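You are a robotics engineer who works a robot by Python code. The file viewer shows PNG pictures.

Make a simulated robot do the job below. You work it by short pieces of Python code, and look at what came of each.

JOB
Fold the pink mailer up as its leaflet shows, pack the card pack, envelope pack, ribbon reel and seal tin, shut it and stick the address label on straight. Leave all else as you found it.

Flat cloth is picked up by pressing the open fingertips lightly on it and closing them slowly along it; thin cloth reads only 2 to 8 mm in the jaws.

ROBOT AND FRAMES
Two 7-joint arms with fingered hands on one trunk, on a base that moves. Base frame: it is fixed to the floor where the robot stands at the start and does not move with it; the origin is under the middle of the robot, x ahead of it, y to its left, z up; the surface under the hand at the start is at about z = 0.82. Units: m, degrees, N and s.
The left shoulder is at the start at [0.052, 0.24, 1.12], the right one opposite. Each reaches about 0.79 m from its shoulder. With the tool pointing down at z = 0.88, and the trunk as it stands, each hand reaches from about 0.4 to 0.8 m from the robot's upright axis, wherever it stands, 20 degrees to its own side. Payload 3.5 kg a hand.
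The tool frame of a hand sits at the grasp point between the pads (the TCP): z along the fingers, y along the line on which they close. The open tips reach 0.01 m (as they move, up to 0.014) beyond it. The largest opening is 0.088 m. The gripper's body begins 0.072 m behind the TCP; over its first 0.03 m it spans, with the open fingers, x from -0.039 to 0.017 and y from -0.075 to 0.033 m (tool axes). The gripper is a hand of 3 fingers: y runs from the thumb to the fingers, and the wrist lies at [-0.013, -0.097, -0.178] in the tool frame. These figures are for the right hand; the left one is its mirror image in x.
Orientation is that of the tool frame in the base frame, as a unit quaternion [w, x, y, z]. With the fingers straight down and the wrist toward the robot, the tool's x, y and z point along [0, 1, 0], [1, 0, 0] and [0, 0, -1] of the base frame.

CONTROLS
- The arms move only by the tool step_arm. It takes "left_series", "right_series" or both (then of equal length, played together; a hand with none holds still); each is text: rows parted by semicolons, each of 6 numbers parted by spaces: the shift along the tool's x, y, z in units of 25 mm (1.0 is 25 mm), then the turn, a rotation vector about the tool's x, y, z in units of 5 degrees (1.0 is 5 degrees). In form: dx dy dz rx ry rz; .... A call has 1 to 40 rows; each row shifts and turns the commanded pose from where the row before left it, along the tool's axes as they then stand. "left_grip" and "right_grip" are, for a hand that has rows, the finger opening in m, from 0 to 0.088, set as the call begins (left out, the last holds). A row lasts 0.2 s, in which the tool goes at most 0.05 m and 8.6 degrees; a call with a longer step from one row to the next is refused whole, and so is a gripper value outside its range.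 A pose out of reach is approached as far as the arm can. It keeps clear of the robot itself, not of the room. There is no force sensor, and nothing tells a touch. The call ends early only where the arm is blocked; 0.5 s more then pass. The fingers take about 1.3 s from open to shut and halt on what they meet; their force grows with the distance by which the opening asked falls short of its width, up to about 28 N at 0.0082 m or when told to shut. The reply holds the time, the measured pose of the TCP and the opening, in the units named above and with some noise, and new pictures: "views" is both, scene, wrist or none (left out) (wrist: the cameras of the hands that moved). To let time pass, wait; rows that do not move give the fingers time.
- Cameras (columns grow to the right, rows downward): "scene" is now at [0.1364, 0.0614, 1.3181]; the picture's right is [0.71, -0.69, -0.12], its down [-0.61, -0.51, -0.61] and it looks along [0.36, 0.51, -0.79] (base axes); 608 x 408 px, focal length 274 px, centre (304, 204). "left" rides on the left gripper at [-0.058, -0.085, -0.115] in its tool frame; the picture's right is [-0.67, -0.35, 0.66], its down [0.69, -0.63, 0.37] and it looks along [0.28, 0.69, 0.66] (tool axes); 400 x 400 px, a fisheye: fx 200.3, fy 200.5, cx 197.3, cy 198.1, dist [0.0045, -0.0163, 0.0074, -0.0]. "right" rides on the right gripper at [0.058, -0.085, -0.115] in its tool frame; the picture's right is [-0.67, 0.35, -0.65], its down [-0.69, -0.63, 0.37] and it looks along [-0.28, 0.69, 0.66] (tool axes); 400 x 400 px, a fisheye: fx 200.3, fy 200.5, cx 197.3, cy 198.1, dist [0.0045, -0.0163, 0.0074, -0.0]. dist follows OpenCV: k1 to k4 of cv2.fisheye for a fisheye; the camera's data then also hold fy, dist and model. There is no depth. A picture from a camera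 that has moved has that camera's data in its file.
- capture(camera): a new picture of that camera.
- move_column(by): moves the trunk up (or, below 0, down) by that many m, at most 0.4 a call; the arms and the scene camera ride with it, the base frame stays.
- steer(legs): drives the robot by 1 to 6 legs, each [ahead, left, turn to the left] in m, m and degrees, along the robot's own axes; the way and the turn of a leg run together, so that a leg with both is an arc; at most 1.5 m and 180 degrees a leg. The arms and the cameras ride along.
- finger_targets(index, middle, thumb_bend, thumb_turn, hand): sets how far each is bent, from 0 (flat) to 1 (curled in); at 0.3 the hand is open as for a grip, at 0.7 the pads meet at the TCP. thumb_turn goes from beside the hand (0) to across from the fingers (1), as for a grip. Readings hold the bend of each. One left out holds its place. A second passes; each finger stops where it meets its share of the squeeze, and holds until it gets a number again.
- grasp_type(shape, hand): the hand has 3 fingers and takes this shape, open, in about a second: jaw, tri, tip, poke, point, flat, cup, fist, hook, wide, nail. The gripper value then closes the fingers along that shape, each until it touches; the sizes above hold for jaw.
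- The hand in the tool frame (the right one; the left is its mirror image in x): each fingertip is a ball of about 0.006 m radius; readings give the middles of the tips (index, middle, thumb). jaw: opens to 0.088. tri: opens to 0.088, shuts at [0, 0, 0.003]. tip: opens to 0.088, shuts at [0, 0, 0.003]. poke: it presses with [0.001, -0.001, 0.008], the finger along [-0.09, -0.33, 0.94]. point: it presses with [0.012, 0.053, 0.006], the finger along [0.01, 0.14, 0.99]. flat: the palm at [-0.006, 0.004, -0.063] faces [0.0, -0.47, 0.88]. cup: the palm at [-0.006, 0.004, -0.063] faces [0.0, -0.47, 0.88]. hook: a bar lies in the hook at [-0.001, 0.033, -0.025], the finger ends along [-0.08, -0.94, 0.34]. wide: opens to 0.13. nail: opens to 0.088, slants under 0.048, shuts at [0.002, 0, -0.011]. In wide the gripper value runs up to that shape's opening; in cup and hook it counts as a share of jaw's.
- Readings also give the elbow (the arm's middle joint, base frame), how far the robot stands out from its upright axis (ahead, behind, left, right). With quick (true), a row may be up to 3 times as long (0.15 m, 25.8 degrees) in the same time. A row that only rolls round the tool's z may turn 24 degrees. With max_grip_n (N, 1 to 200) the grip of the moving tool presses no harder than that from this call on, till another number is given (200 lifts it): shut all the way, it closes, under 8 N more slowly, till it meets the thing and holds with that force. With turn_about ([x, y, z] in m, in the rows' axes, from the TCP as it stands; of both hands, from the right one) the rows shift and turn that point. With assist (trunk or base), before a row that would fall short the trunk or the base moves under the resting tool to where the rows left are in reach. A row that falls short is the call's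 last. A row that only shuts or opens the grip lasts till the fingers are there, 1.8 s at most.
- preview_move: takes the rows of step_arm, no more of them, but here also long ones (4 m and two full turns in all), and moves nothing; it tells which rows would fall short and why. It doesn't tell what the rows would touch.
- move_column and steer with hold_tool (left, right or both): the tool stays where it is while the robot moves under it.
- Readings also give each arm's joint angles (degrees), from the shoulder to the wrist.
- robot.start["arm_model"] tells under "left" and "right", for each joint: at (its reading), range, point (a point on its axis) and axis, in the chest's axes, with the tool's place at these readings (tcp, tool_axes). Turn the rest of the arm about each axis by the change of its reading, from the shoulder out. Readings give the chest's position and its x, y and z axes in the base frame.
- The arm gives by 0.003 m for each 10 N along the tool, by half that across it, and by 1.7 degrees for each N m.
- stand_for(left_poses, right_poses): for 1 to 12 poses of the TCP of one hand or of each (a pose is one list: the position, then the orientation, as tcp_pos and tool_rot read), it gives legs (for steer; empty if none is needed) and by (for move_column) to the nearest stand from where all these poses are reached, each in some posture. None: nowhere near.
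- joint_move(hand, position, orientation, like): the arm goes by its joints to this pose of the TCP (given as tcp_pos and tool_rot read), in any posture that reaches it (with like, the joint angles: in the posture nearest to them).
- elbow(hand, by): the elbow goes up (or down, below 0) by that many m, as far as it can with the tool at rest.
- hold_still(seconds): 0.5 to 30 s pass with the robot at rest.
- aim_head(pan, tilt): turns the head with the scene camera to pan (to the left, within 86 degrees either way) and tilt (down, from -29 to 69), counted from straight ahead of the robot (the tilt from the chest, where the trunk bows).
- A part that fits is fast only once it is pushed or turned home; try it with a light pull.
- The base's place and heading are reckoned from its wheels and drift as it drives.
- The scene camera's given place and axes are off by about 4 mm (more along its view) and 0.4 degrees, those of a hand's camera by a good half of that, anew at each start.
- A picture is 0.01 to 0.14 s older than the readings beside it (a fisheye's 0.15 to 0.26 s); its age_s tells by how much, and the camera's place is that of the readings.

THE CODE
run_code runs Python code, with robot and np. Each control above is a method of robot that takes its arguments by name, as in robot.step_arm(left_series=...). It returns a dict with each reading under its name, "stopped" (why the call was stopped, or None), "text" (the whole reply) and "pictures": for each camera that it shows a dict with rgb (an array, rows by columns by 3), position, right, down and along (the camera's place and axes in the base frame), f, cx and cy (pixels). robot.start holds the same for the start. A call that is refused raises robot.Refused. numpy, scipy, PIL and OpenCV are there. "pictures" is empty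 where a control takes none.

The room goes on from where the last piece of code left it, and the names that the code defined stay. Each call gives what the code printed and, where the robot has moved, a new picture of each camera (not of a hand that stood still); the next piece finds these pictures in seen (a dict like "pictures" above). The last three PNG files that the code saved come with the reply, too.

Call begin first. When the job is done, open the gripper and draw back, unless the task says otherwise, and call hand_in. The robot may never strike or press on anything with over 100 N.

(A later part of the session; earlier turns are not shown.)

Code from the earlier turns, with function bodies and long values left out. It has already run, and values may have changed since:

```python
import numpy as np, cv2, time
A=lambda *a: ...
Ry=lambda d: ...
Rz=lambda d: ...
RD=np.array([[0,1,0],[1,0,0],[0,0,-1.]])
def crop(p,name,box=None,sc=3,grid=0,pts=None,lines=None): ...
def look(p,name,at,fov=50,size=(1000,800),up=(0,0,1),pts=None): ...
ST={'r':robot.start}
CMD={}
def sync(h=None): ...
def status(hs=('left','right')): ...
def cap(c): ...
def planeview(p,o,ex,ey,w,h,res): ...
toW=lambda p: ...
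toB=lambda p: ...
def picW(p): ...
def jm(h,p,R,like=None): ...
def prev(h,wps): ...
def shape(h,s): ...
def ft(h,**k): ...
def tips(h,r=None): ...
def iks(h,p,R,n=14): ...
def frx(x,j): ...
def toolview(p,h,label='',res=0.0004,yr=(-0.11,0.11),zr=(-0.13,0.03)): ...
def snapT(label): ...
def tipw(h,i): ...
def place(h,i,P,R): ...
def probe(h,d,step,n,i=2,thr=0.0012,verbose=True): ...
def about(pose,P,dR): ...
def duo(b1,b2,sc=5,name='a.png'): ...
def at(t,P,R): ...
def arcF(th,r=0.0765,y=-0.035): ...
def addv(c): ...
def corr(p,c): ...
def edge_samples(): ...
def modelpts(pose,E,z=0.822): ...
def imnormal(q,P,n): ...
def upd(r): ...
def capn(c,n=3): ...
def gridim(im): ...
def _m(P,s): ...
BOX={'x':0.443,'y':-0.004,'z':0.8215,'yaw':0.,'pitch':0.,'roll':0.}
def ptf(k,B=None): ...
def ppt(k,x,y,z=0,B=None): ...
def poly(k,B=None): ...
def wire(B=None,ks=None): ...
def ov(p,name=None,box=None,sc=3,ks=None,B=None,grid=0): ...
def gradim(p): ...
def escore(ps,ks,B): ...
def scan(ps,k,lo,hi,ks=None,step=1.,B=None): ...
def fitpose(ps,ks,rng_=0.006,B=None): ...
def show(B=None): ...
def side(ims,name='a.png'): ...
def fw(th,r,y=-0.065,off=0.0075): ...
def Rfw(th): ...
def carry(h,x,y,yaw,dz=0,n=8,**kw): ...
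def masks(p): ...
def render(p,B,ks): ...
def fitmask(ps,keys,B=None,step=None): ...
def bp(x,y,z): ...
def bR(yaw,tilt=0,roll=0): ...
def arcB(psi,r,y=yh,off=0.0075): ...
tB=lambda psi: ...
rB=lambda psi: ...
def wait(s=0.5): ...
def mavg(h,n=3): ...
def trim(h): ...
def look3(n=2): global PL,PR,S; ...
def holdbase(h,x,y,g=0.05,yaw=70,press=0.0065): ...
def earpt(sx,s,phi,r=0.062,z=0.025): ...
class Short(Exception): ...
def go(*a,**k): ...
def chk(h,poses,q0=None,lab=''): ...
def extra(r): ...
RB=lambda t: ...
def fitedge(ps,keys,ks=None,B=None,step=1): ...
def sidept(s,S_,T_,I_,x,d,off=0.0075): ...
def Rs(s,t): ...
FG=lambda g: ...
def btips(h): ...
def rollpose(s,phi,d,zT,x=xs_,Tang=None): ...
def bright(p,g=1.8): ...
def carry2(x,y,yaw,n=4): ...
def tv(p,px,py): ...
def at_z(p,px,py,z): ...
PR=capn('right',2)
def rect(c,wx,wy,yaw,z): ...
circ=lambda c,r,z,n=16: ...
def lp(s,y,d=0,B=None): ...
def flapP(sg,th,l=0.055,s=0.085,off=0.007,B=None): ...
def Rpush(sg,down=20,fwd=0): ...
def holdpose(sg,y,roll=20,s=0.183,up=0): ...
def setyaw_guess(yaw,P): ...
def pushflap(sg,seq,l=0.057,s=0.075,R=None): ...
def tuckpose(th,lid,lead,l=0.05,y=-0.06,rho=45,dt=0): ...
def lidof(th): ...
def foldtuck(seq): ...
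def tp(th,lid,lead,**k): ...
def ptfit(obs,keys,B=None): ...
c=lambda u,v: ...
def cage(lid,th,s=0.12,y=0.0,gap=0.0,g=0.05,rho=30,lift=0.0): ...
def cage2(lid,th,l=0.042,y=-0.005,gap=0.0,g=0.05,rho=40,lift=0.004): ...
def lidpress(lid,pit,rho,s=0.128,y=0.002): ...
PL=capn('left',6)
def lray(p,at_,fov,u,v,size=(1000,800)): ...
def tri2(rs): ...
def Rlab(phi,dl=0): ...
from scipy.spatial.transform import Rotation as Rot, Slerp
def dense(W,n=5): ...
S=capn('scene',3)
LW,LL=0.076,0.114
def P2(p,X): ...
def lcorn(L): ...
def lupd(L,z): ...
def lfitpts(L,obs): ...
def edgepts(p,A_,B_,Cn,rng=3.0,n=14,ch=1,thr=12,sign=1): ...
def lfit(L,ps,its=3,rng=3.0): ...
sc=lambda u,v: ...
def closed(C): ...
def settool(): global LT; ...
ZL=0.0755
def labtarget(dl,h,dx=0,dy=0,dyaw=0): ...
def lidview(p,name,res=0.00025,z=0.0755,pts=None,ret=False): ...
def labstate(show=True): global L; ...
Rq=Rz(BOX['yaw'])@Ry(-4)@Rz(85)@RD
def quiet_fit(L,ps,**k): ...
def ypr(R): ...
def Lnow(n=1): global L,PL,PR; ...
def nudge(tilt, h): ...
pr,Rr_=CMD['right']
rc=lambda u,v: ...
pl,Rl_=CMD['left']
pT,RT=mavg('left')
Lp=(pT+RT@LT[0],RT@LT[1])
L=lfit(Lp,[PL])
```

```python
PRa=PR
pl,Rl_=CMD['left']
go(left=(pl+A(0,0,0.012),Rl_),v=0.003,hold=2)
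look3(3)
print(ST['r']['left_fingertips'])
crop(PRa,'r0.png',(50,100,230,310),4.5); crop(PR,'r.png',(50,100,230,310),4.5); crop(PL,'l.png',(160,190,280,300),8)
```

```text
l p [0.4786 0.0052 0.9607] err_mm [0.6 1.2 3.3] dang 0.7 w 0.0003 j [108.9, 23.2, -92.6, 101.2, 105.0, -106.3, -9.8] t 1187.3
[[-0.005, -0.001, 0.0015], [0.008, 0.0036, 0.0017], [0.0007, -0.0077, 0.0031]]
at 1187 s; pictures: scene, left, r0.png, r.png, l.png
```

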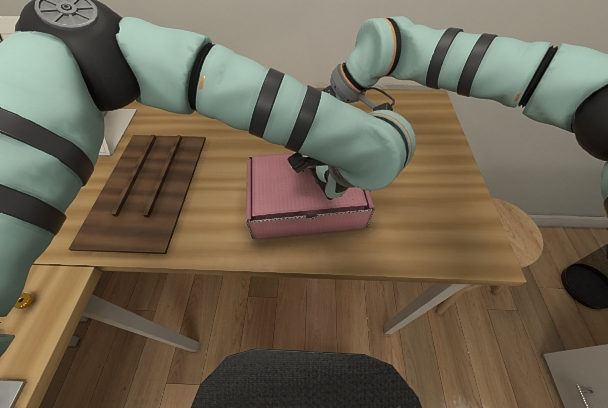

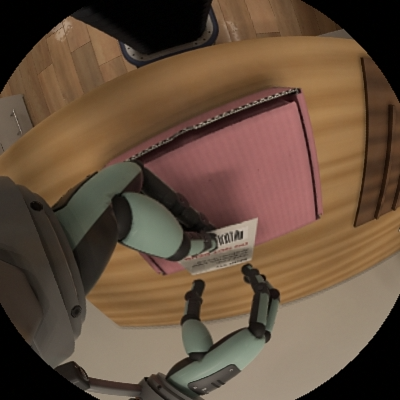

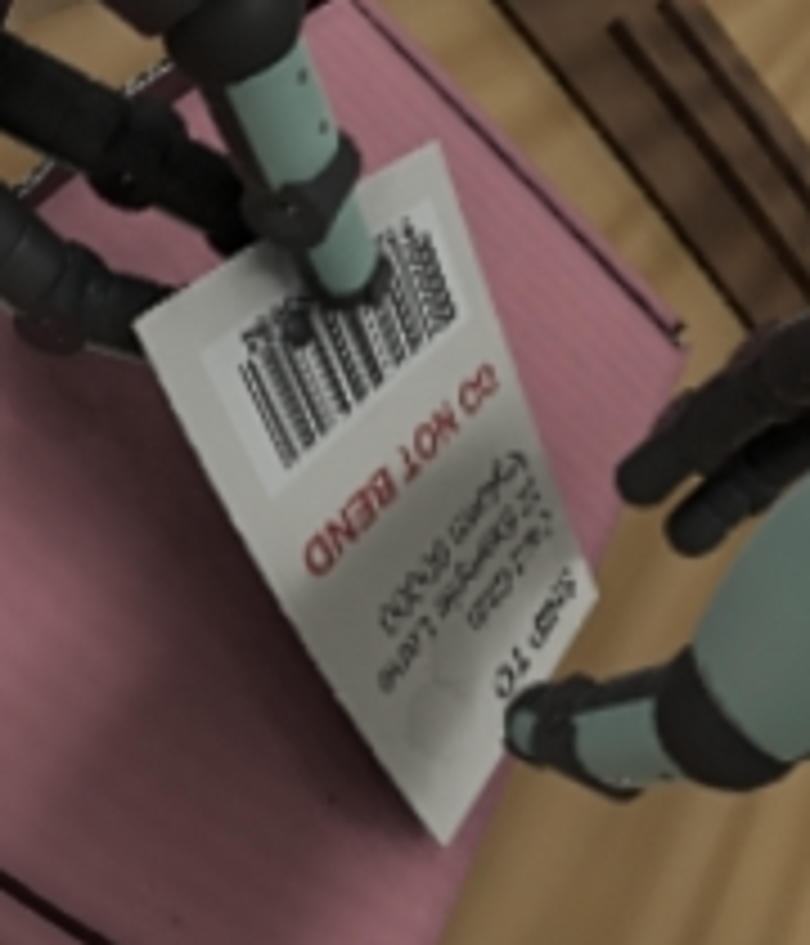

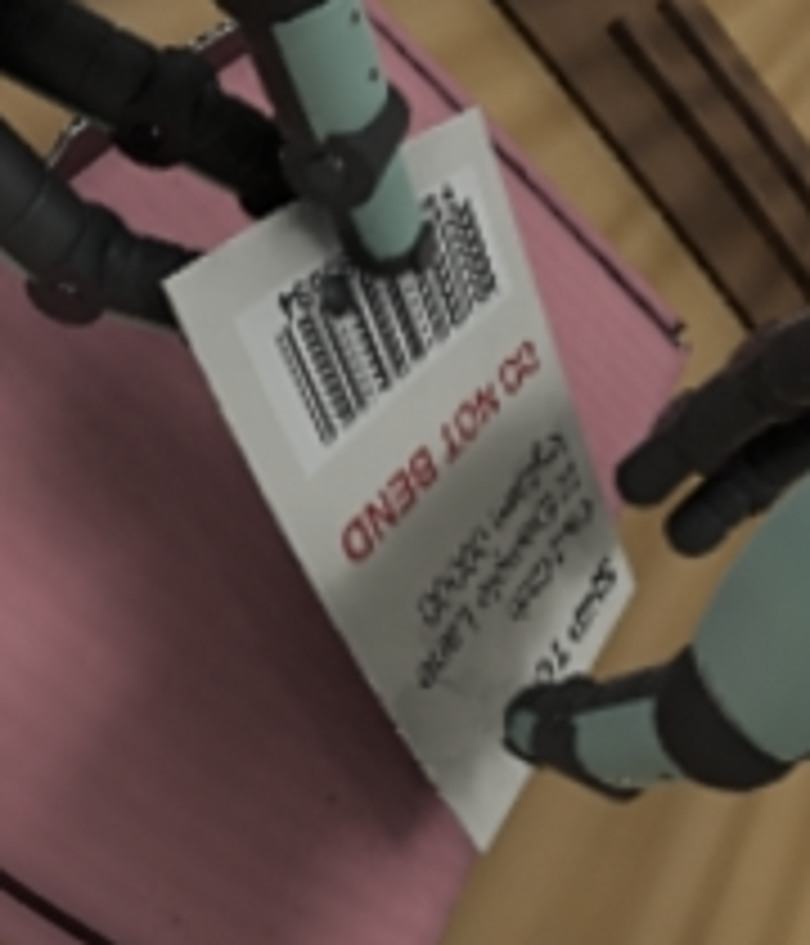

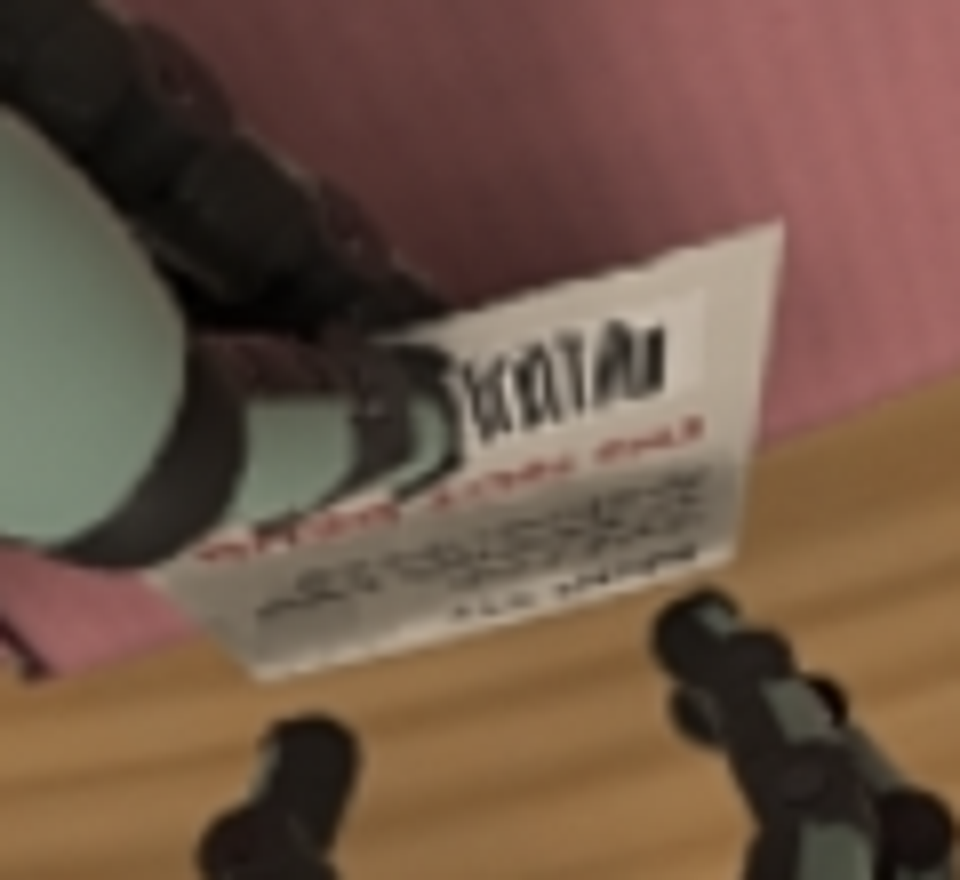

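```python
pr,Rr_=CMD['right']
Rside=Rz(BOX['yaw']+85)@Ry(-45)@RD
wr=[(pr+A(0.01,-0.01,0.02),Rr_),(bp(0.07,-0.17,0.16),Rz(BOX['yaw']+85)@Ry(-25)@RD),(bp(0.07,-0.19,0.14),Rside)]
if prev('right',wr): go(right=wr,v=0.015,w=5)
pl,Rl_=CMD['left']
look3(3)
look(PR,'r.png',bp(0.02,-0.02,0.10),fov=55)
go(left=[(pl+A(0,0,0.02),Rl_),(A(0.49,0.24,1.0),Rl_)],v=0.012)
look3(4)
crop(S,'s.png',(220,120,400,260),6); lidview(S,'a.png')
```

```text
every row is in reach
r p [ 0.5953 -0.1562  0.9605] err_mm [ 2.2  1.5 -1. ] dang 0.3 w 0.0393 j [72.8, 43.6, -61.8, 38.8, -48.5, 102.1, 48.5] t 1191.5
l p [0.4901 0.241  1.0034] err_mm [0.1 1.  3.4] dang 0.7 w 0.0003 j [100.1, 70.0, -88.7, 128.3, 95.8, -99.8, -32.1] t 1196.5
at 1196 s; pictures: scene, right, left, r.png, s.png, a.png
```

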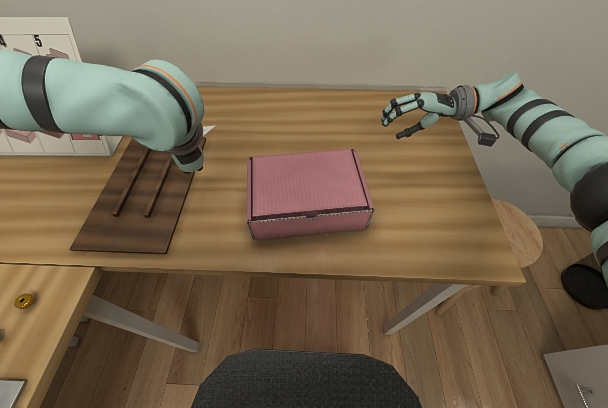

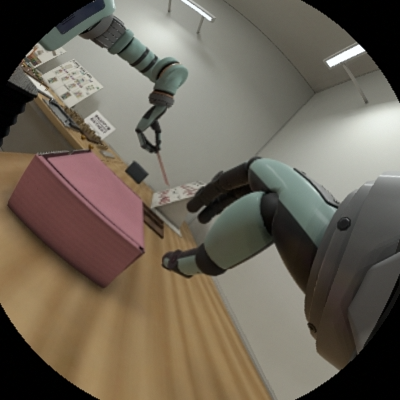

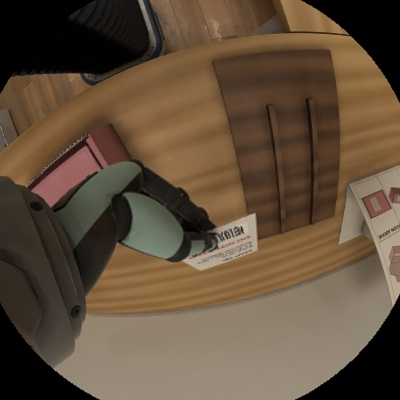

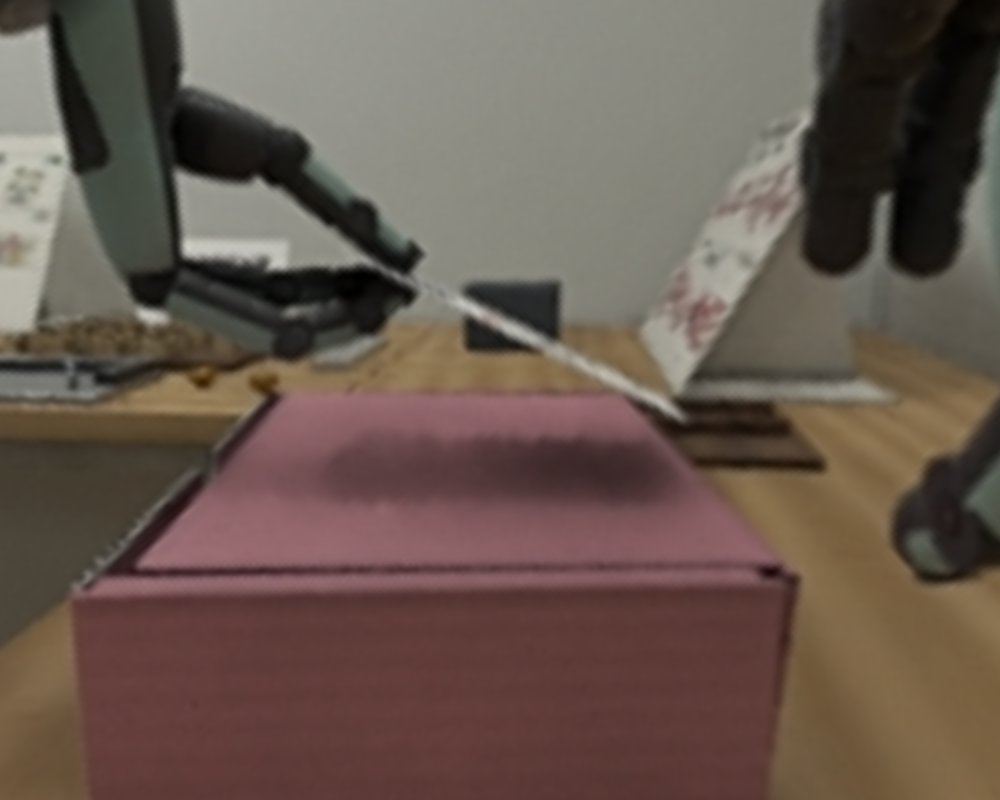

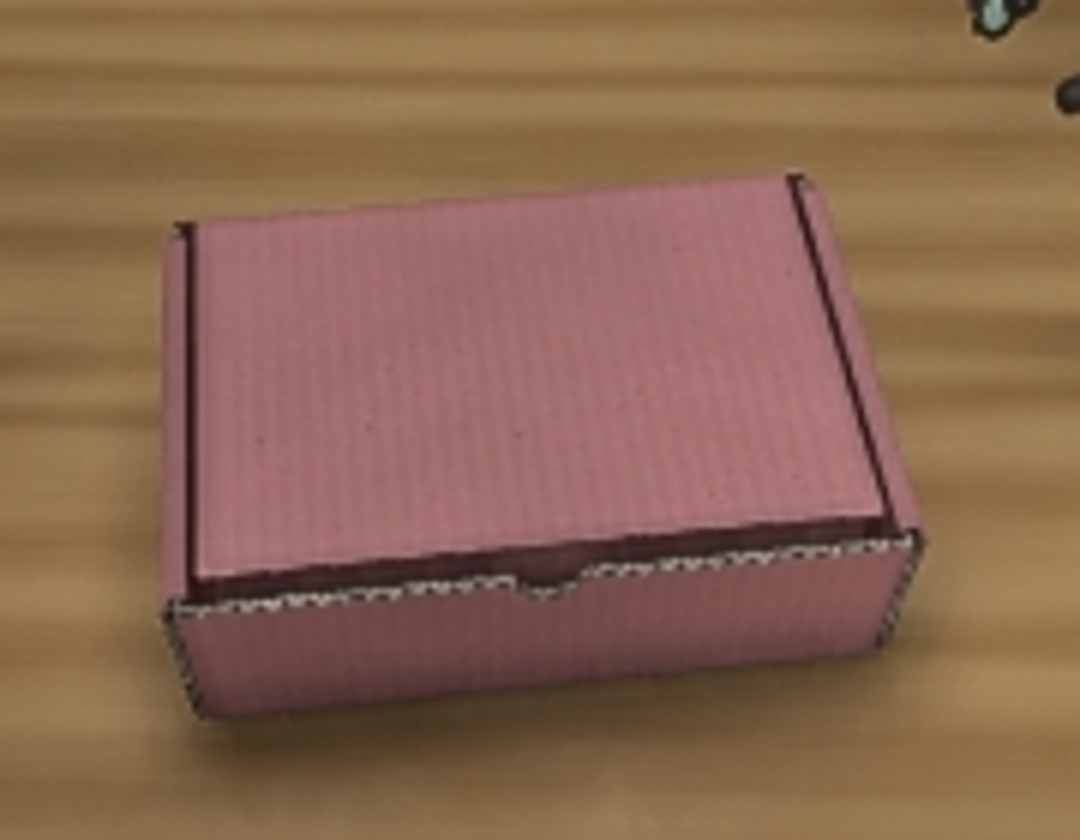

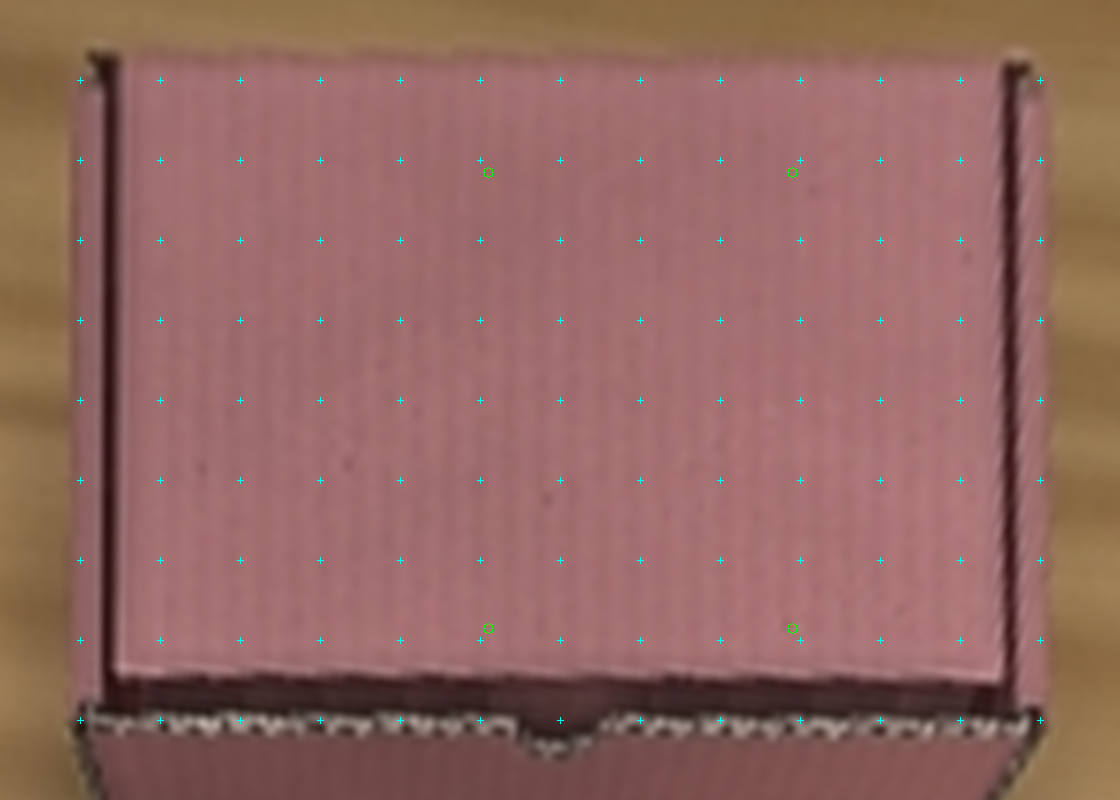

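```python
Rq=Rz(BOX['yaw'])@Ry(-4)@Rz(85)@RD
wr=[(bp(0.07,-0.15,0.15),Rz(BOX['yaw']+85)@Ry(-25)@RD),(bp(0.066,-0.03,0.13),Rq),(bp(0.066,0.0,0.098),Rq)]
if prev('right',wr):
    go(right=wr,v=0.015,w=5); trim('right')
    for z in (0.086,0.083,0.081):
        go(right=(bp(0.066,0.0,z),Rq),v=0.003,hold=1); print(btips('right')[:,2])
    go(right=(bp(0.056,0.0,0.081),Rq),v=0.002,hold=2); print(btips('right'))
    look3(3); lidview(S,'a.png'); lidview(PR,'b.png')
```

```text
every row is in reach
r p [0.5594 0.0298 0.9186] err_mm [ 0.6  0.5 -0.9] dang 0.3 w 0.0393 j [93.2, 32.5, -83.7, 67.1, -74.3, 59.4, 109.3] t 1200.7
trim right [ 0.6  0.5 -0.9] 0.29
r p [0.5593 0.0288 0.9082] err_mm [ 0.5 -0.5  0.7] dang 0.3 w 0.0394 j [92.2, 32.4, -83.9, 67.3, -74.7, 58.0, 109.3] t 1202.6
[0.0831 0.0842 0.0828]
r p [0.5582 0.0298 0.9075] err_mm [-0.6  0.6  3. ] dang 0.4 w 0.0396 j [92.1, 32.2, -84.1, 67.1, -74.8, 57.9, 109.3] t 1203.5
[0.0818 0.084  0.0828]
r p [0.5577 0.03   0.9073] err_mm [-1.1  0.8  4.8] dang 0.4 w 0.04 j [91.9, 32.1, -83.9, 66.8, -74.5, 58.1, 108.9] t 1204.4
[0.0827 0.0839 0.084 ]
r p [0.5507 0.029  0.9087] err_mm [1.8 1.3 6.2] dang 0.5 w 0.0394 j [92.0, 33.7, -84.3, 70.7, -75.4, 56.3, 111.8] t 1206.0
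[[ 0.056   0.0277  0.0841]
 [ 0.0707  0.026   0.0853]
 [ 0.0565 -0.0257  0.084 ]]
at 1206 s; pictures: scene, right, a.png, b.png
```

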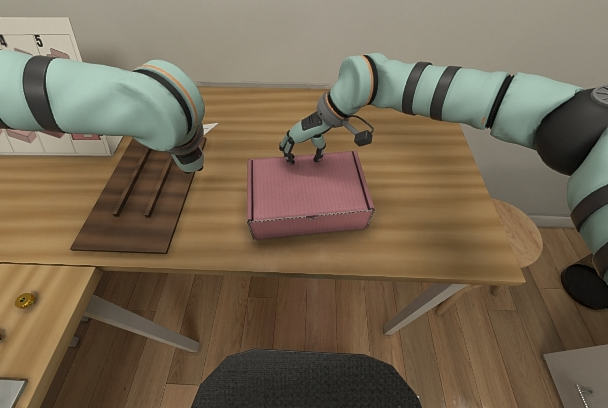

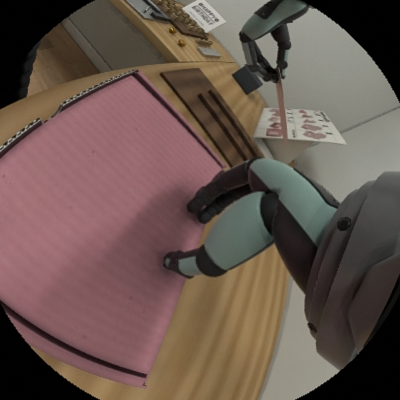

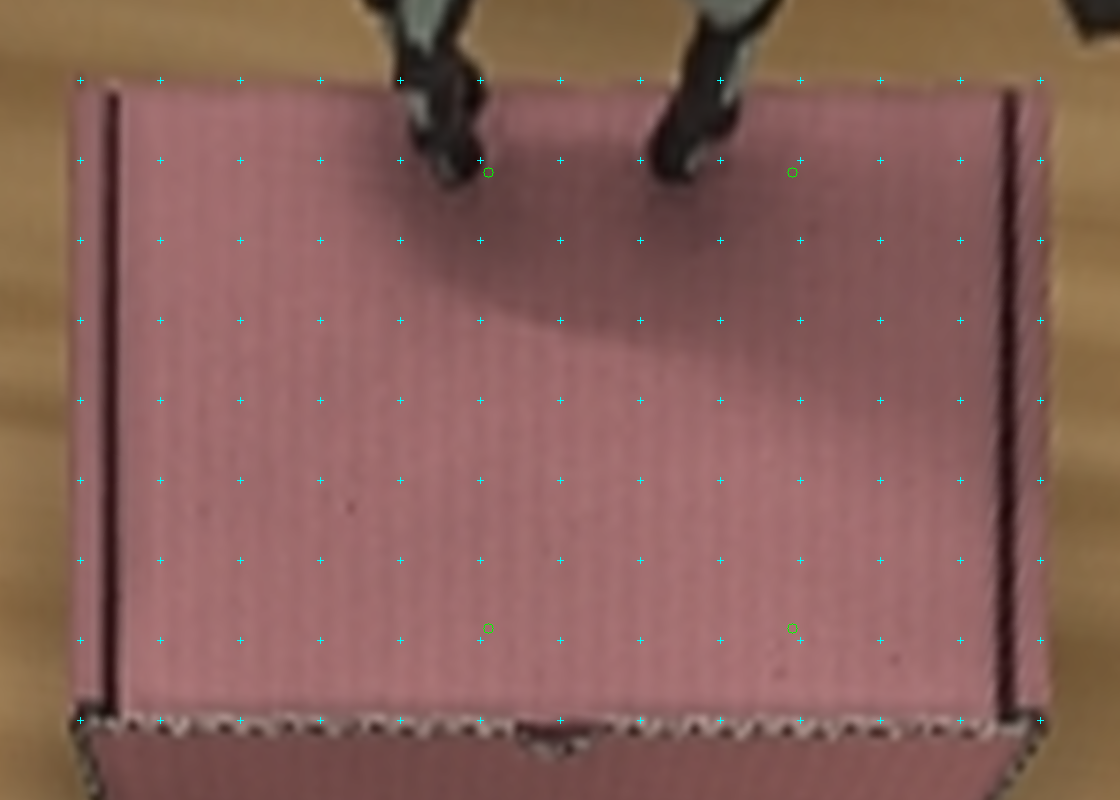

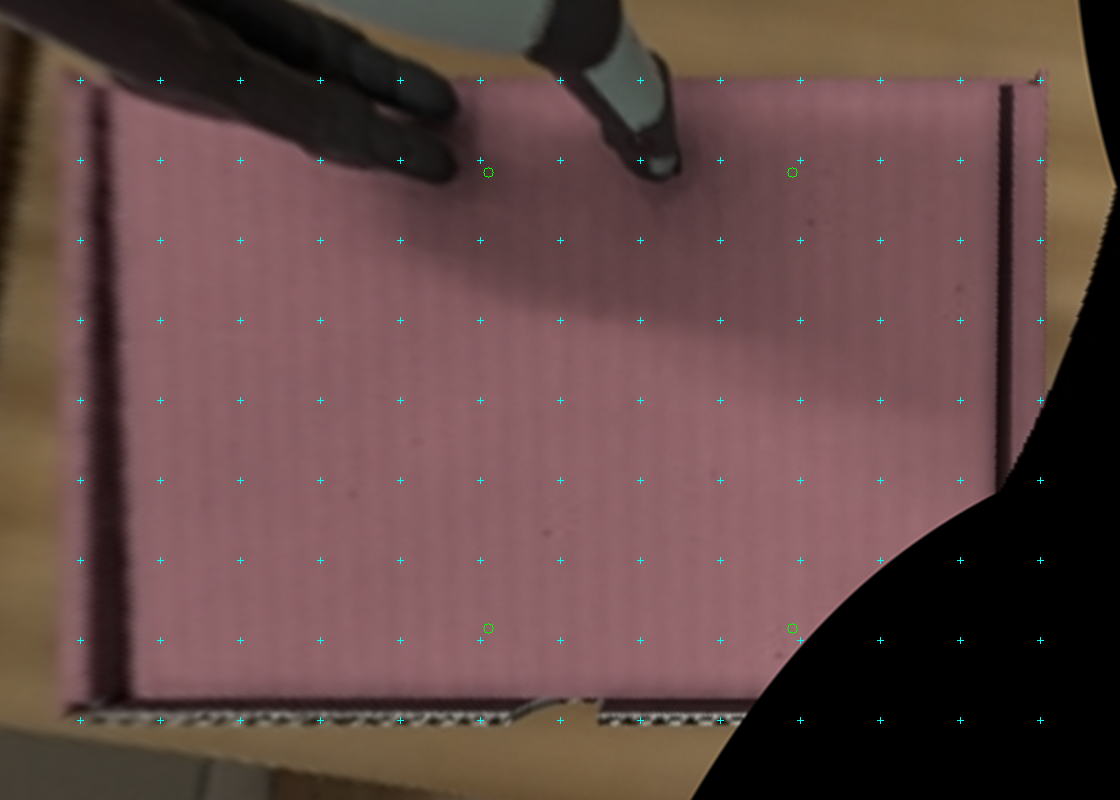

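```python
status()
Rq=Rz(BOX['yaw'])@Ry(-4)@Rz(85)@RD
go(right=(bp(0.056,0,0.092),Rq),v=0.02)
go(right=(bp(0.05,-0.02,0.13),Rq),v=0.06)
look3(2)
lidview(S,'lid.png')
import inspect
```

```text
l p [0.4903 0.242  1.0035] err_mm [0.3 2.  3.5] dang 0.6 w 0.0003 j [100.1, 69.9, -88.7, 128.1, 95.8, -99.8, -32.1] t 1206.0
r p [0.5507 0.029  0.9087] err_mm [1.8 1.3 6.2] dang 0.5 w 0.0394 j [92.0, 33.7, -84.3, 70.7, -75.4, 56.3, 111.8] t 1206.0
r p [0.549  0.0286 0.9139] err_mm [0.  0.9 0.4] dang 0.4 w 0.0417 j [92.6, 34.4, -84.3, 71.7, -75.4, 56.6, 112.5] t 1206.7
r p [0.5479 0.0072 0.9511] err_mm [ 1.6  0.3 -0.4] dang 0.4 w 0.0406 j [95.3, 39.8, -83.3, 76.1, -74.5, 59.7, 112.7] t 1207.5
at 1208 s; pictures: scene, right, lid.png
```

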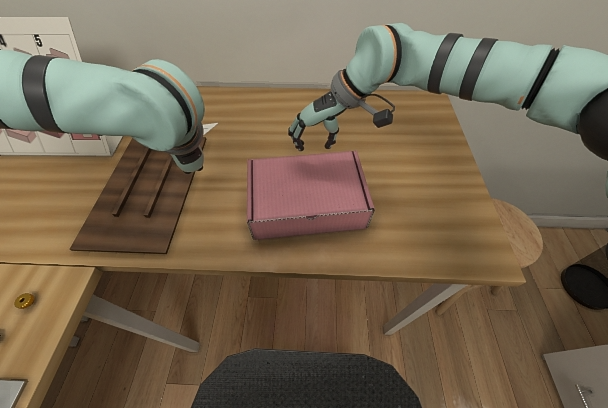

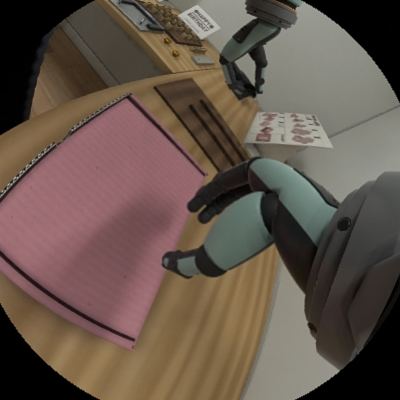

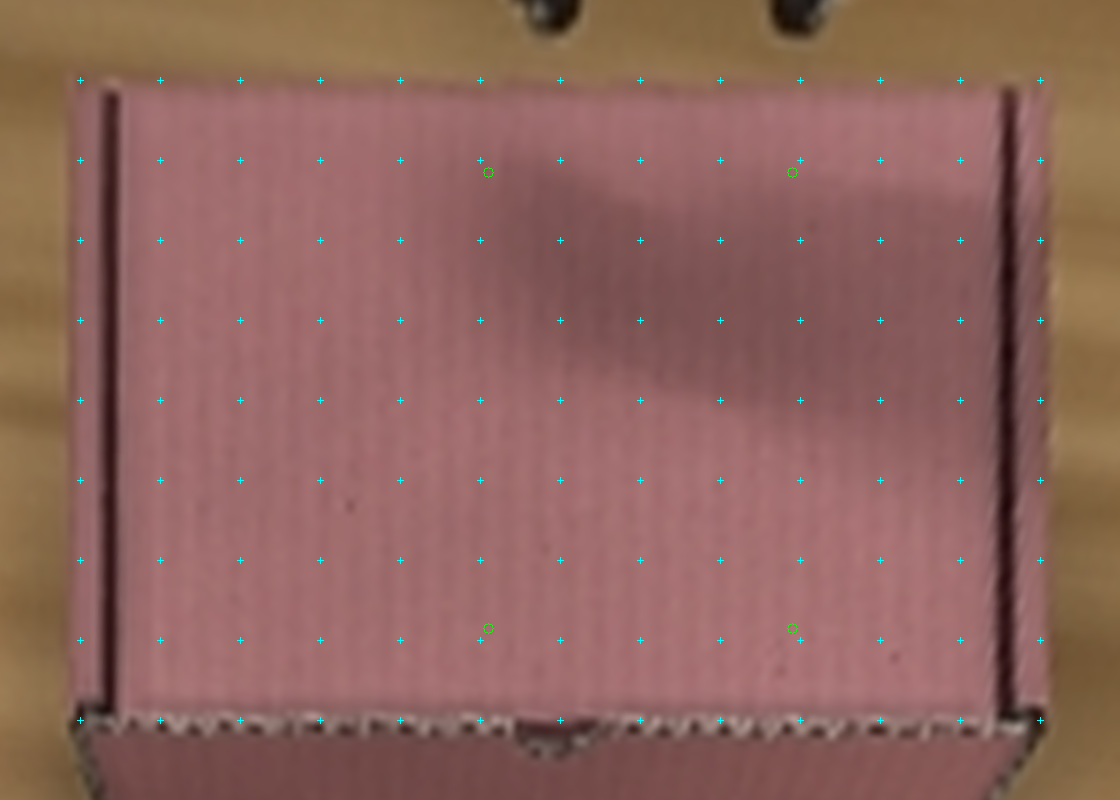

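```python
print(CMD['left'], ypr(CMD['left'][1]) )
print(LT)
wp=[(bp(0.06,-0.10,0.15),Rq),(bp(0.07,-0.19,0.14),Rside)]
if prev('right',wp): go(right=wp,v=0.08)
Rl=CMD['left'][1]
wp=[(A(0.48,0.16,0.995),Rl),(A(0.455,-0.01,0.985),Rl)]
if prev('left',wp): go(left=wp,v=0.05)
trim('left')
look3(3)
pT,RT=mavg('left'); L=(pT+RT@LT[0],RT@LT[1])
look(S,'a.png',L[0],fov=40,pts=lcorn(L))
look(PR,'b.png',L[0],fov=50,pts=lcorn(L))
crop(PL,'c.png',None,sc=2.5,pts=lcorn(L))
```

```text
(array([0.49, 0.24, 1.  ]), array([[ 0.5295, -0.2711,  0.8038],
       [-0.843 , -0.274 ,  0.4629],
       [ 0.0947, -0.9227, -0.3736]])) [ -57.9   -5.4 -112. ]
(array([ 0.0236, -0.    ,  0.044 ]), array([[ 0.487 , -0.8427,  0.2296],
       [ 0.1194, -0.1961, -0.9733],
       [ 0.8652,  0.5014,  0.0051]]))
every row is in reach
r p [ 0.5931 -0.1589  0.9604] err_mm [-0.1 -1.2 -1.1] dang 0.2 w 0.0406 j [72.7, 44.0, -62.8, 38.9, -47.2, 101.8, 47.7] t 1210.3
every row is in reach
l p [ 0.4524 -0.0095  0.9877] err_mm [-2.6  0.5  2.7] dang 0.6 w 0.0003 j [114.3, 21.6, -92.0, 103.3, 111.1, -107.6, -5.8] t 1212.1
trim left [-2.6  0.5  2.7] 0.57
at 1213 s; pictures: scene, right, left, a.png, b.png, c.png
```

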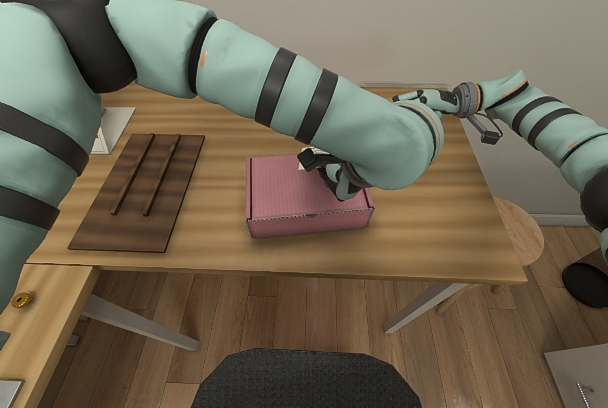

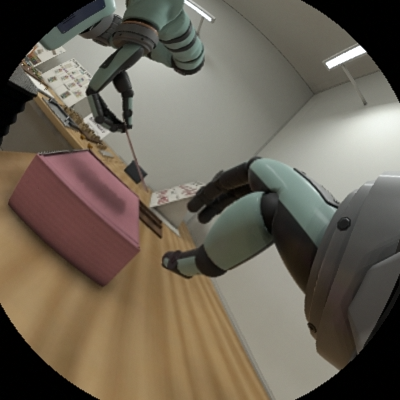

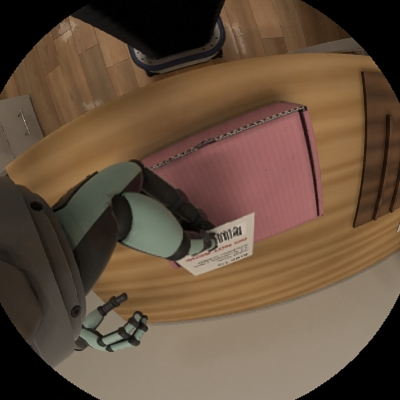

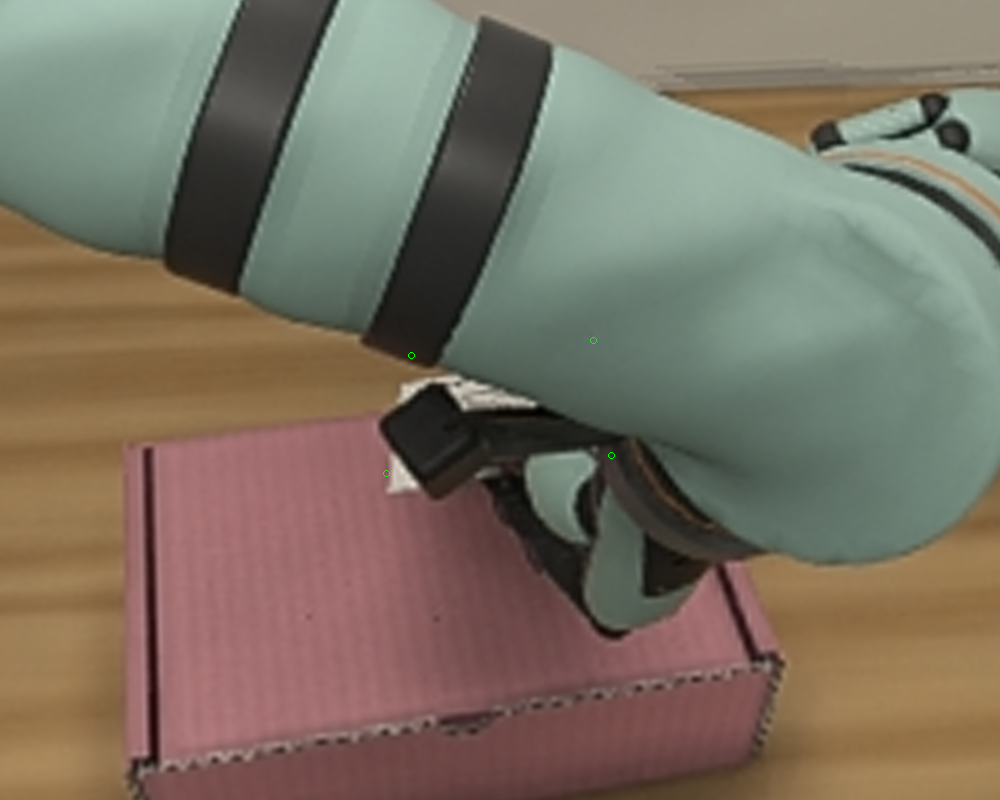

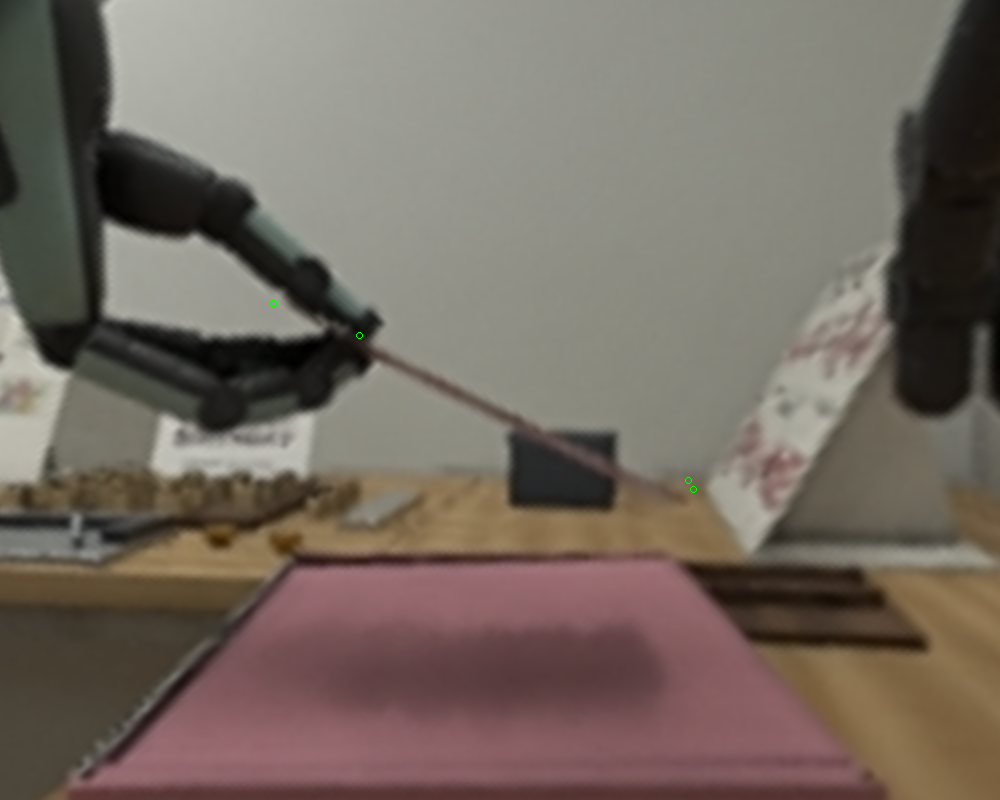

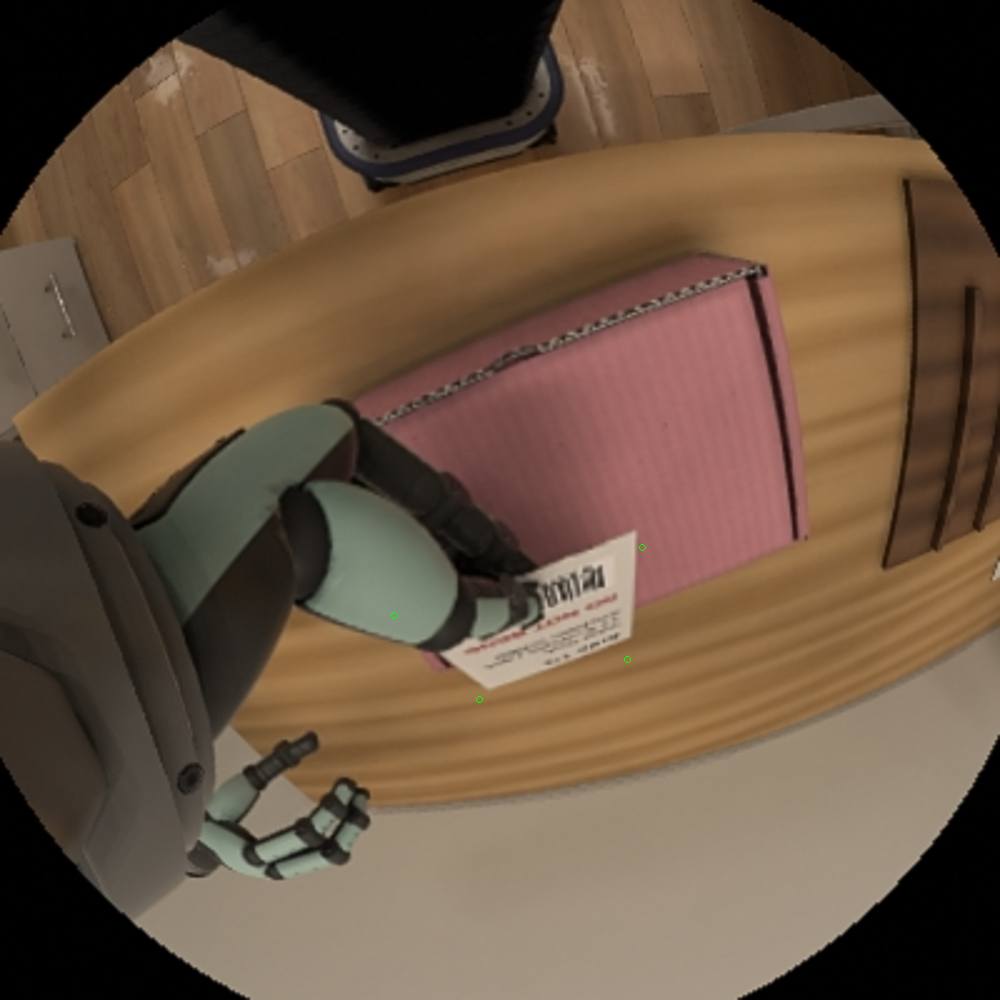

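```python
PR0=PR
wp=[(bp(0.11,-0.12,0.16),Rq),(bp(0.115,-0.04,0.16),Rq)]
if prev('right',wp): go(right=wp,v=0.07)
look3(4)
L=lfitpts(L,[(PL,0,(636/2.5-.5,531/2.5-.5)),(PL,3,(633/2.5-.5,638/2.5-.5)),(PL,2,(488/2.5-.5,688/2.5-.5))]) if False else L
crop(PR,'a.png',None,sc=2.5,pts=lcorn(L))
crop(PL,'b.png',(150,190,280,290),sc=8,pts=lcorn(L))
print([P2(PR,c) for c in lcorn(L)])
```

```text
every row is in reach
r p [ 0.6129 -0.0026  0.981 ] err_mm [-0.7 -0.2 -0.5] dang 0.4 w 0.0406 j [99.3, 30.6, -82.1, 49.8, -71.2, 75.0, 93.8] t 1215.1
[array([96.2608, 60.7304]), array([14.7399, 74.7377]), array([ 79.7959, 228.3523]), array([136.9585, 176.445 ])]
at 1215 s; pictures: scene, right, a.png, b.png
```

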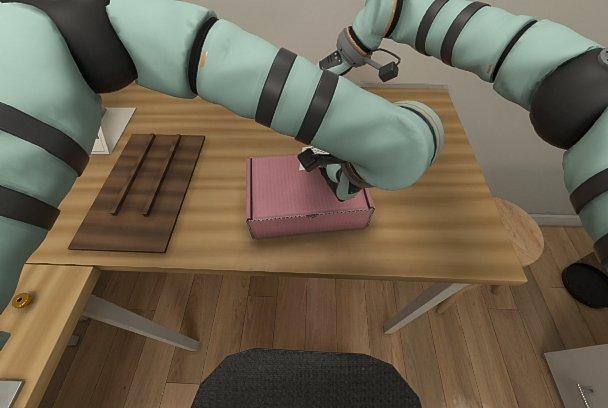

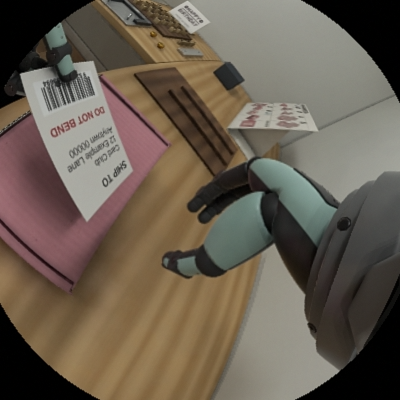

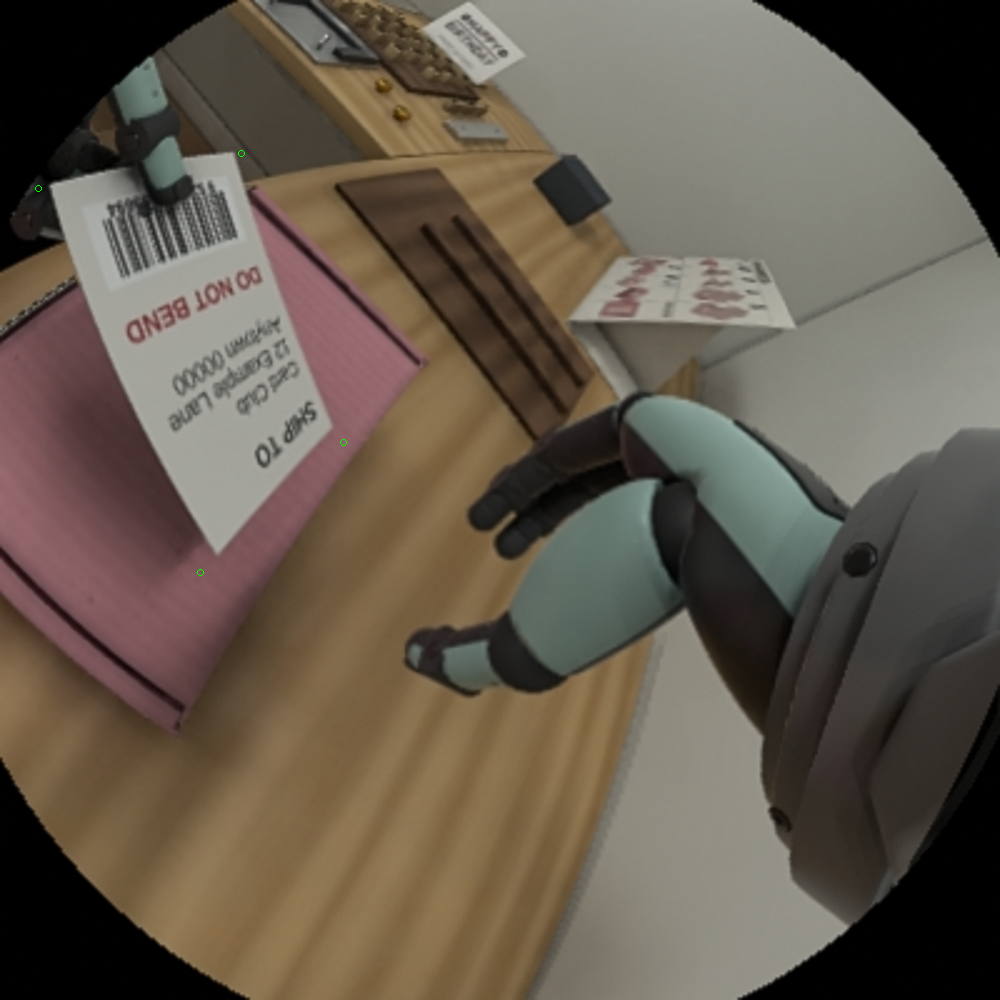

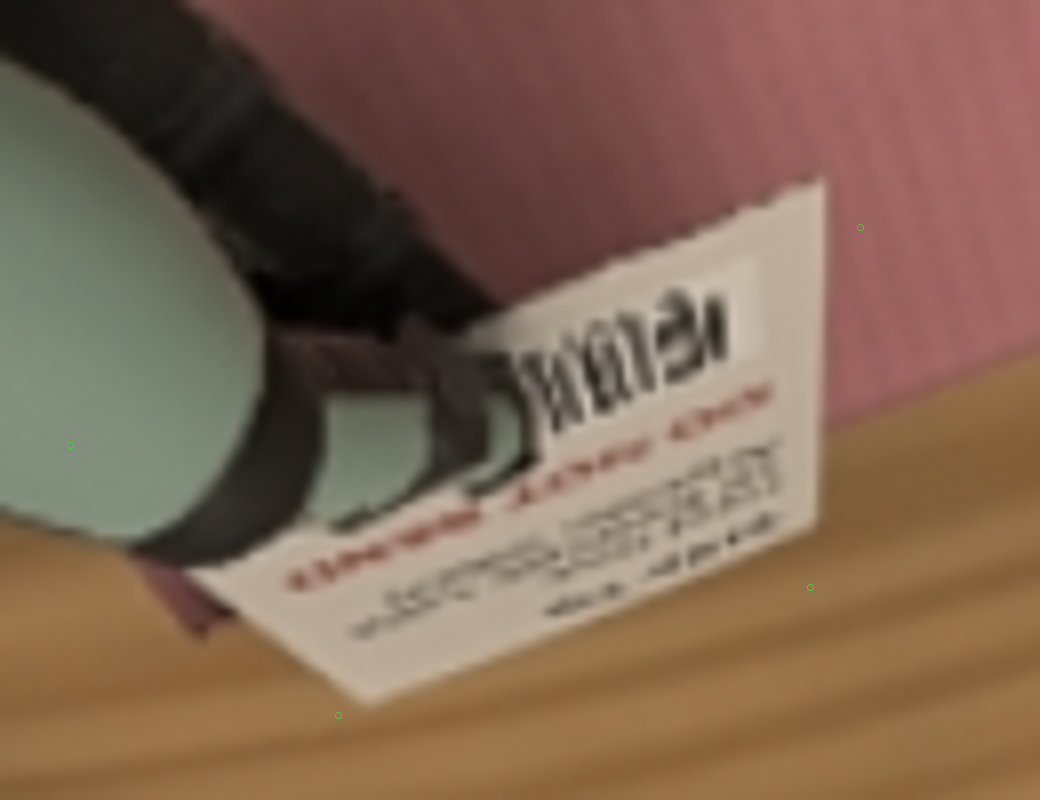

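```python
q=lambda X,Y:(X/2.5-.5,Y/2.5-.5); q8=lambda X,Y:(150+X/8-.5,190+Y/8-.5)
L=lfitpts(L,[(PR,0,q(234,153)),(PR,1,q(50,186)),(PR,2,q(218,554)),(PR,3,q(332,427)),(PL,0,q8(826,174)),(PL,3,q8(817,523)),(PL,2,q8(366,707))])
print(L[0],ypr(L[1]))
L=lfit(L,[PR,PL],rng=2.0)
La=lfit(L,[PR],rng=2.0)
settool(); print(LT)
print(np.array([Rz(-BOX['yaw'])@(c-bp(0,0,0)) for c in lcorn(L)]))
crop(PR,'a.png',(0,40,200,240),sc=5,pts=lcorn(L))
crop(PL,'b.png',(150,190,280,290),sc=8,pts=lcorn(L))
look(PR0,'c.png',L[0],fov=50,pts=lcorn(L))
for dl in (15,20,24,28):
    p,R=labtarget(dl,0.002); print(dl,p,Rz(-BOX['yaw'])@(p-bp(0,0,0)),ypr(R))
```

```text
res [-1.1 -0.6 -1.7 -1.2 -0.4  2.5 -0.   1.1  2.2 -0.5  1.7 -0.8  1.8 -0. ]
[ 0.503  -0.0067  0.9667] [  0.4  25.5 -11.2]
n 74 med 0.15 centre [ 0.5026 -0.0053  0.9658] ypr [  0.3  25.4 -10.6]
n 52 med 0.07 centre [ 0.5023 -0.005   0.9653] ypr [  0.4  25.6 -10.4]
(array([0.0188, 0.0017, 0.0456]), array([[ 0.432 , -0.889 ,  0.152 ],
       [ 0.1461, -0.0973, -0.9845],
       [ 0.89  ,  0.4475,  0.0878]]))
[[-0.0431  0.0202  0.1625]
 [-0.0487 -0.0545  0.1751]
 [ 0.053  -0.0704  0.1262]
 [ 0.0586  0.0043  0.1135]]
15 [ 0.4514 -0.012   0.9214] [-0.0467 -0.0235  0.0999] [-53.6  -2.  -98.4]
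20 [ 0.4537 -0.0116  0.9303] [-0.0444 -0.0235  0.1088] [ -53.5    0.3 -102.8]
24 [ 0.4561 -0.0112  0.9373] [-0.0419 -0.0235  0.1158] [ -53.6    2.1 -106.4]
28 [ 0.4589 -0.0107  0.9441] [-0.039  -0.0235  0.1226] [ -53.8    3.9 -109.9]
at 1215 s; pictures: a.png, b.png, c.png
```

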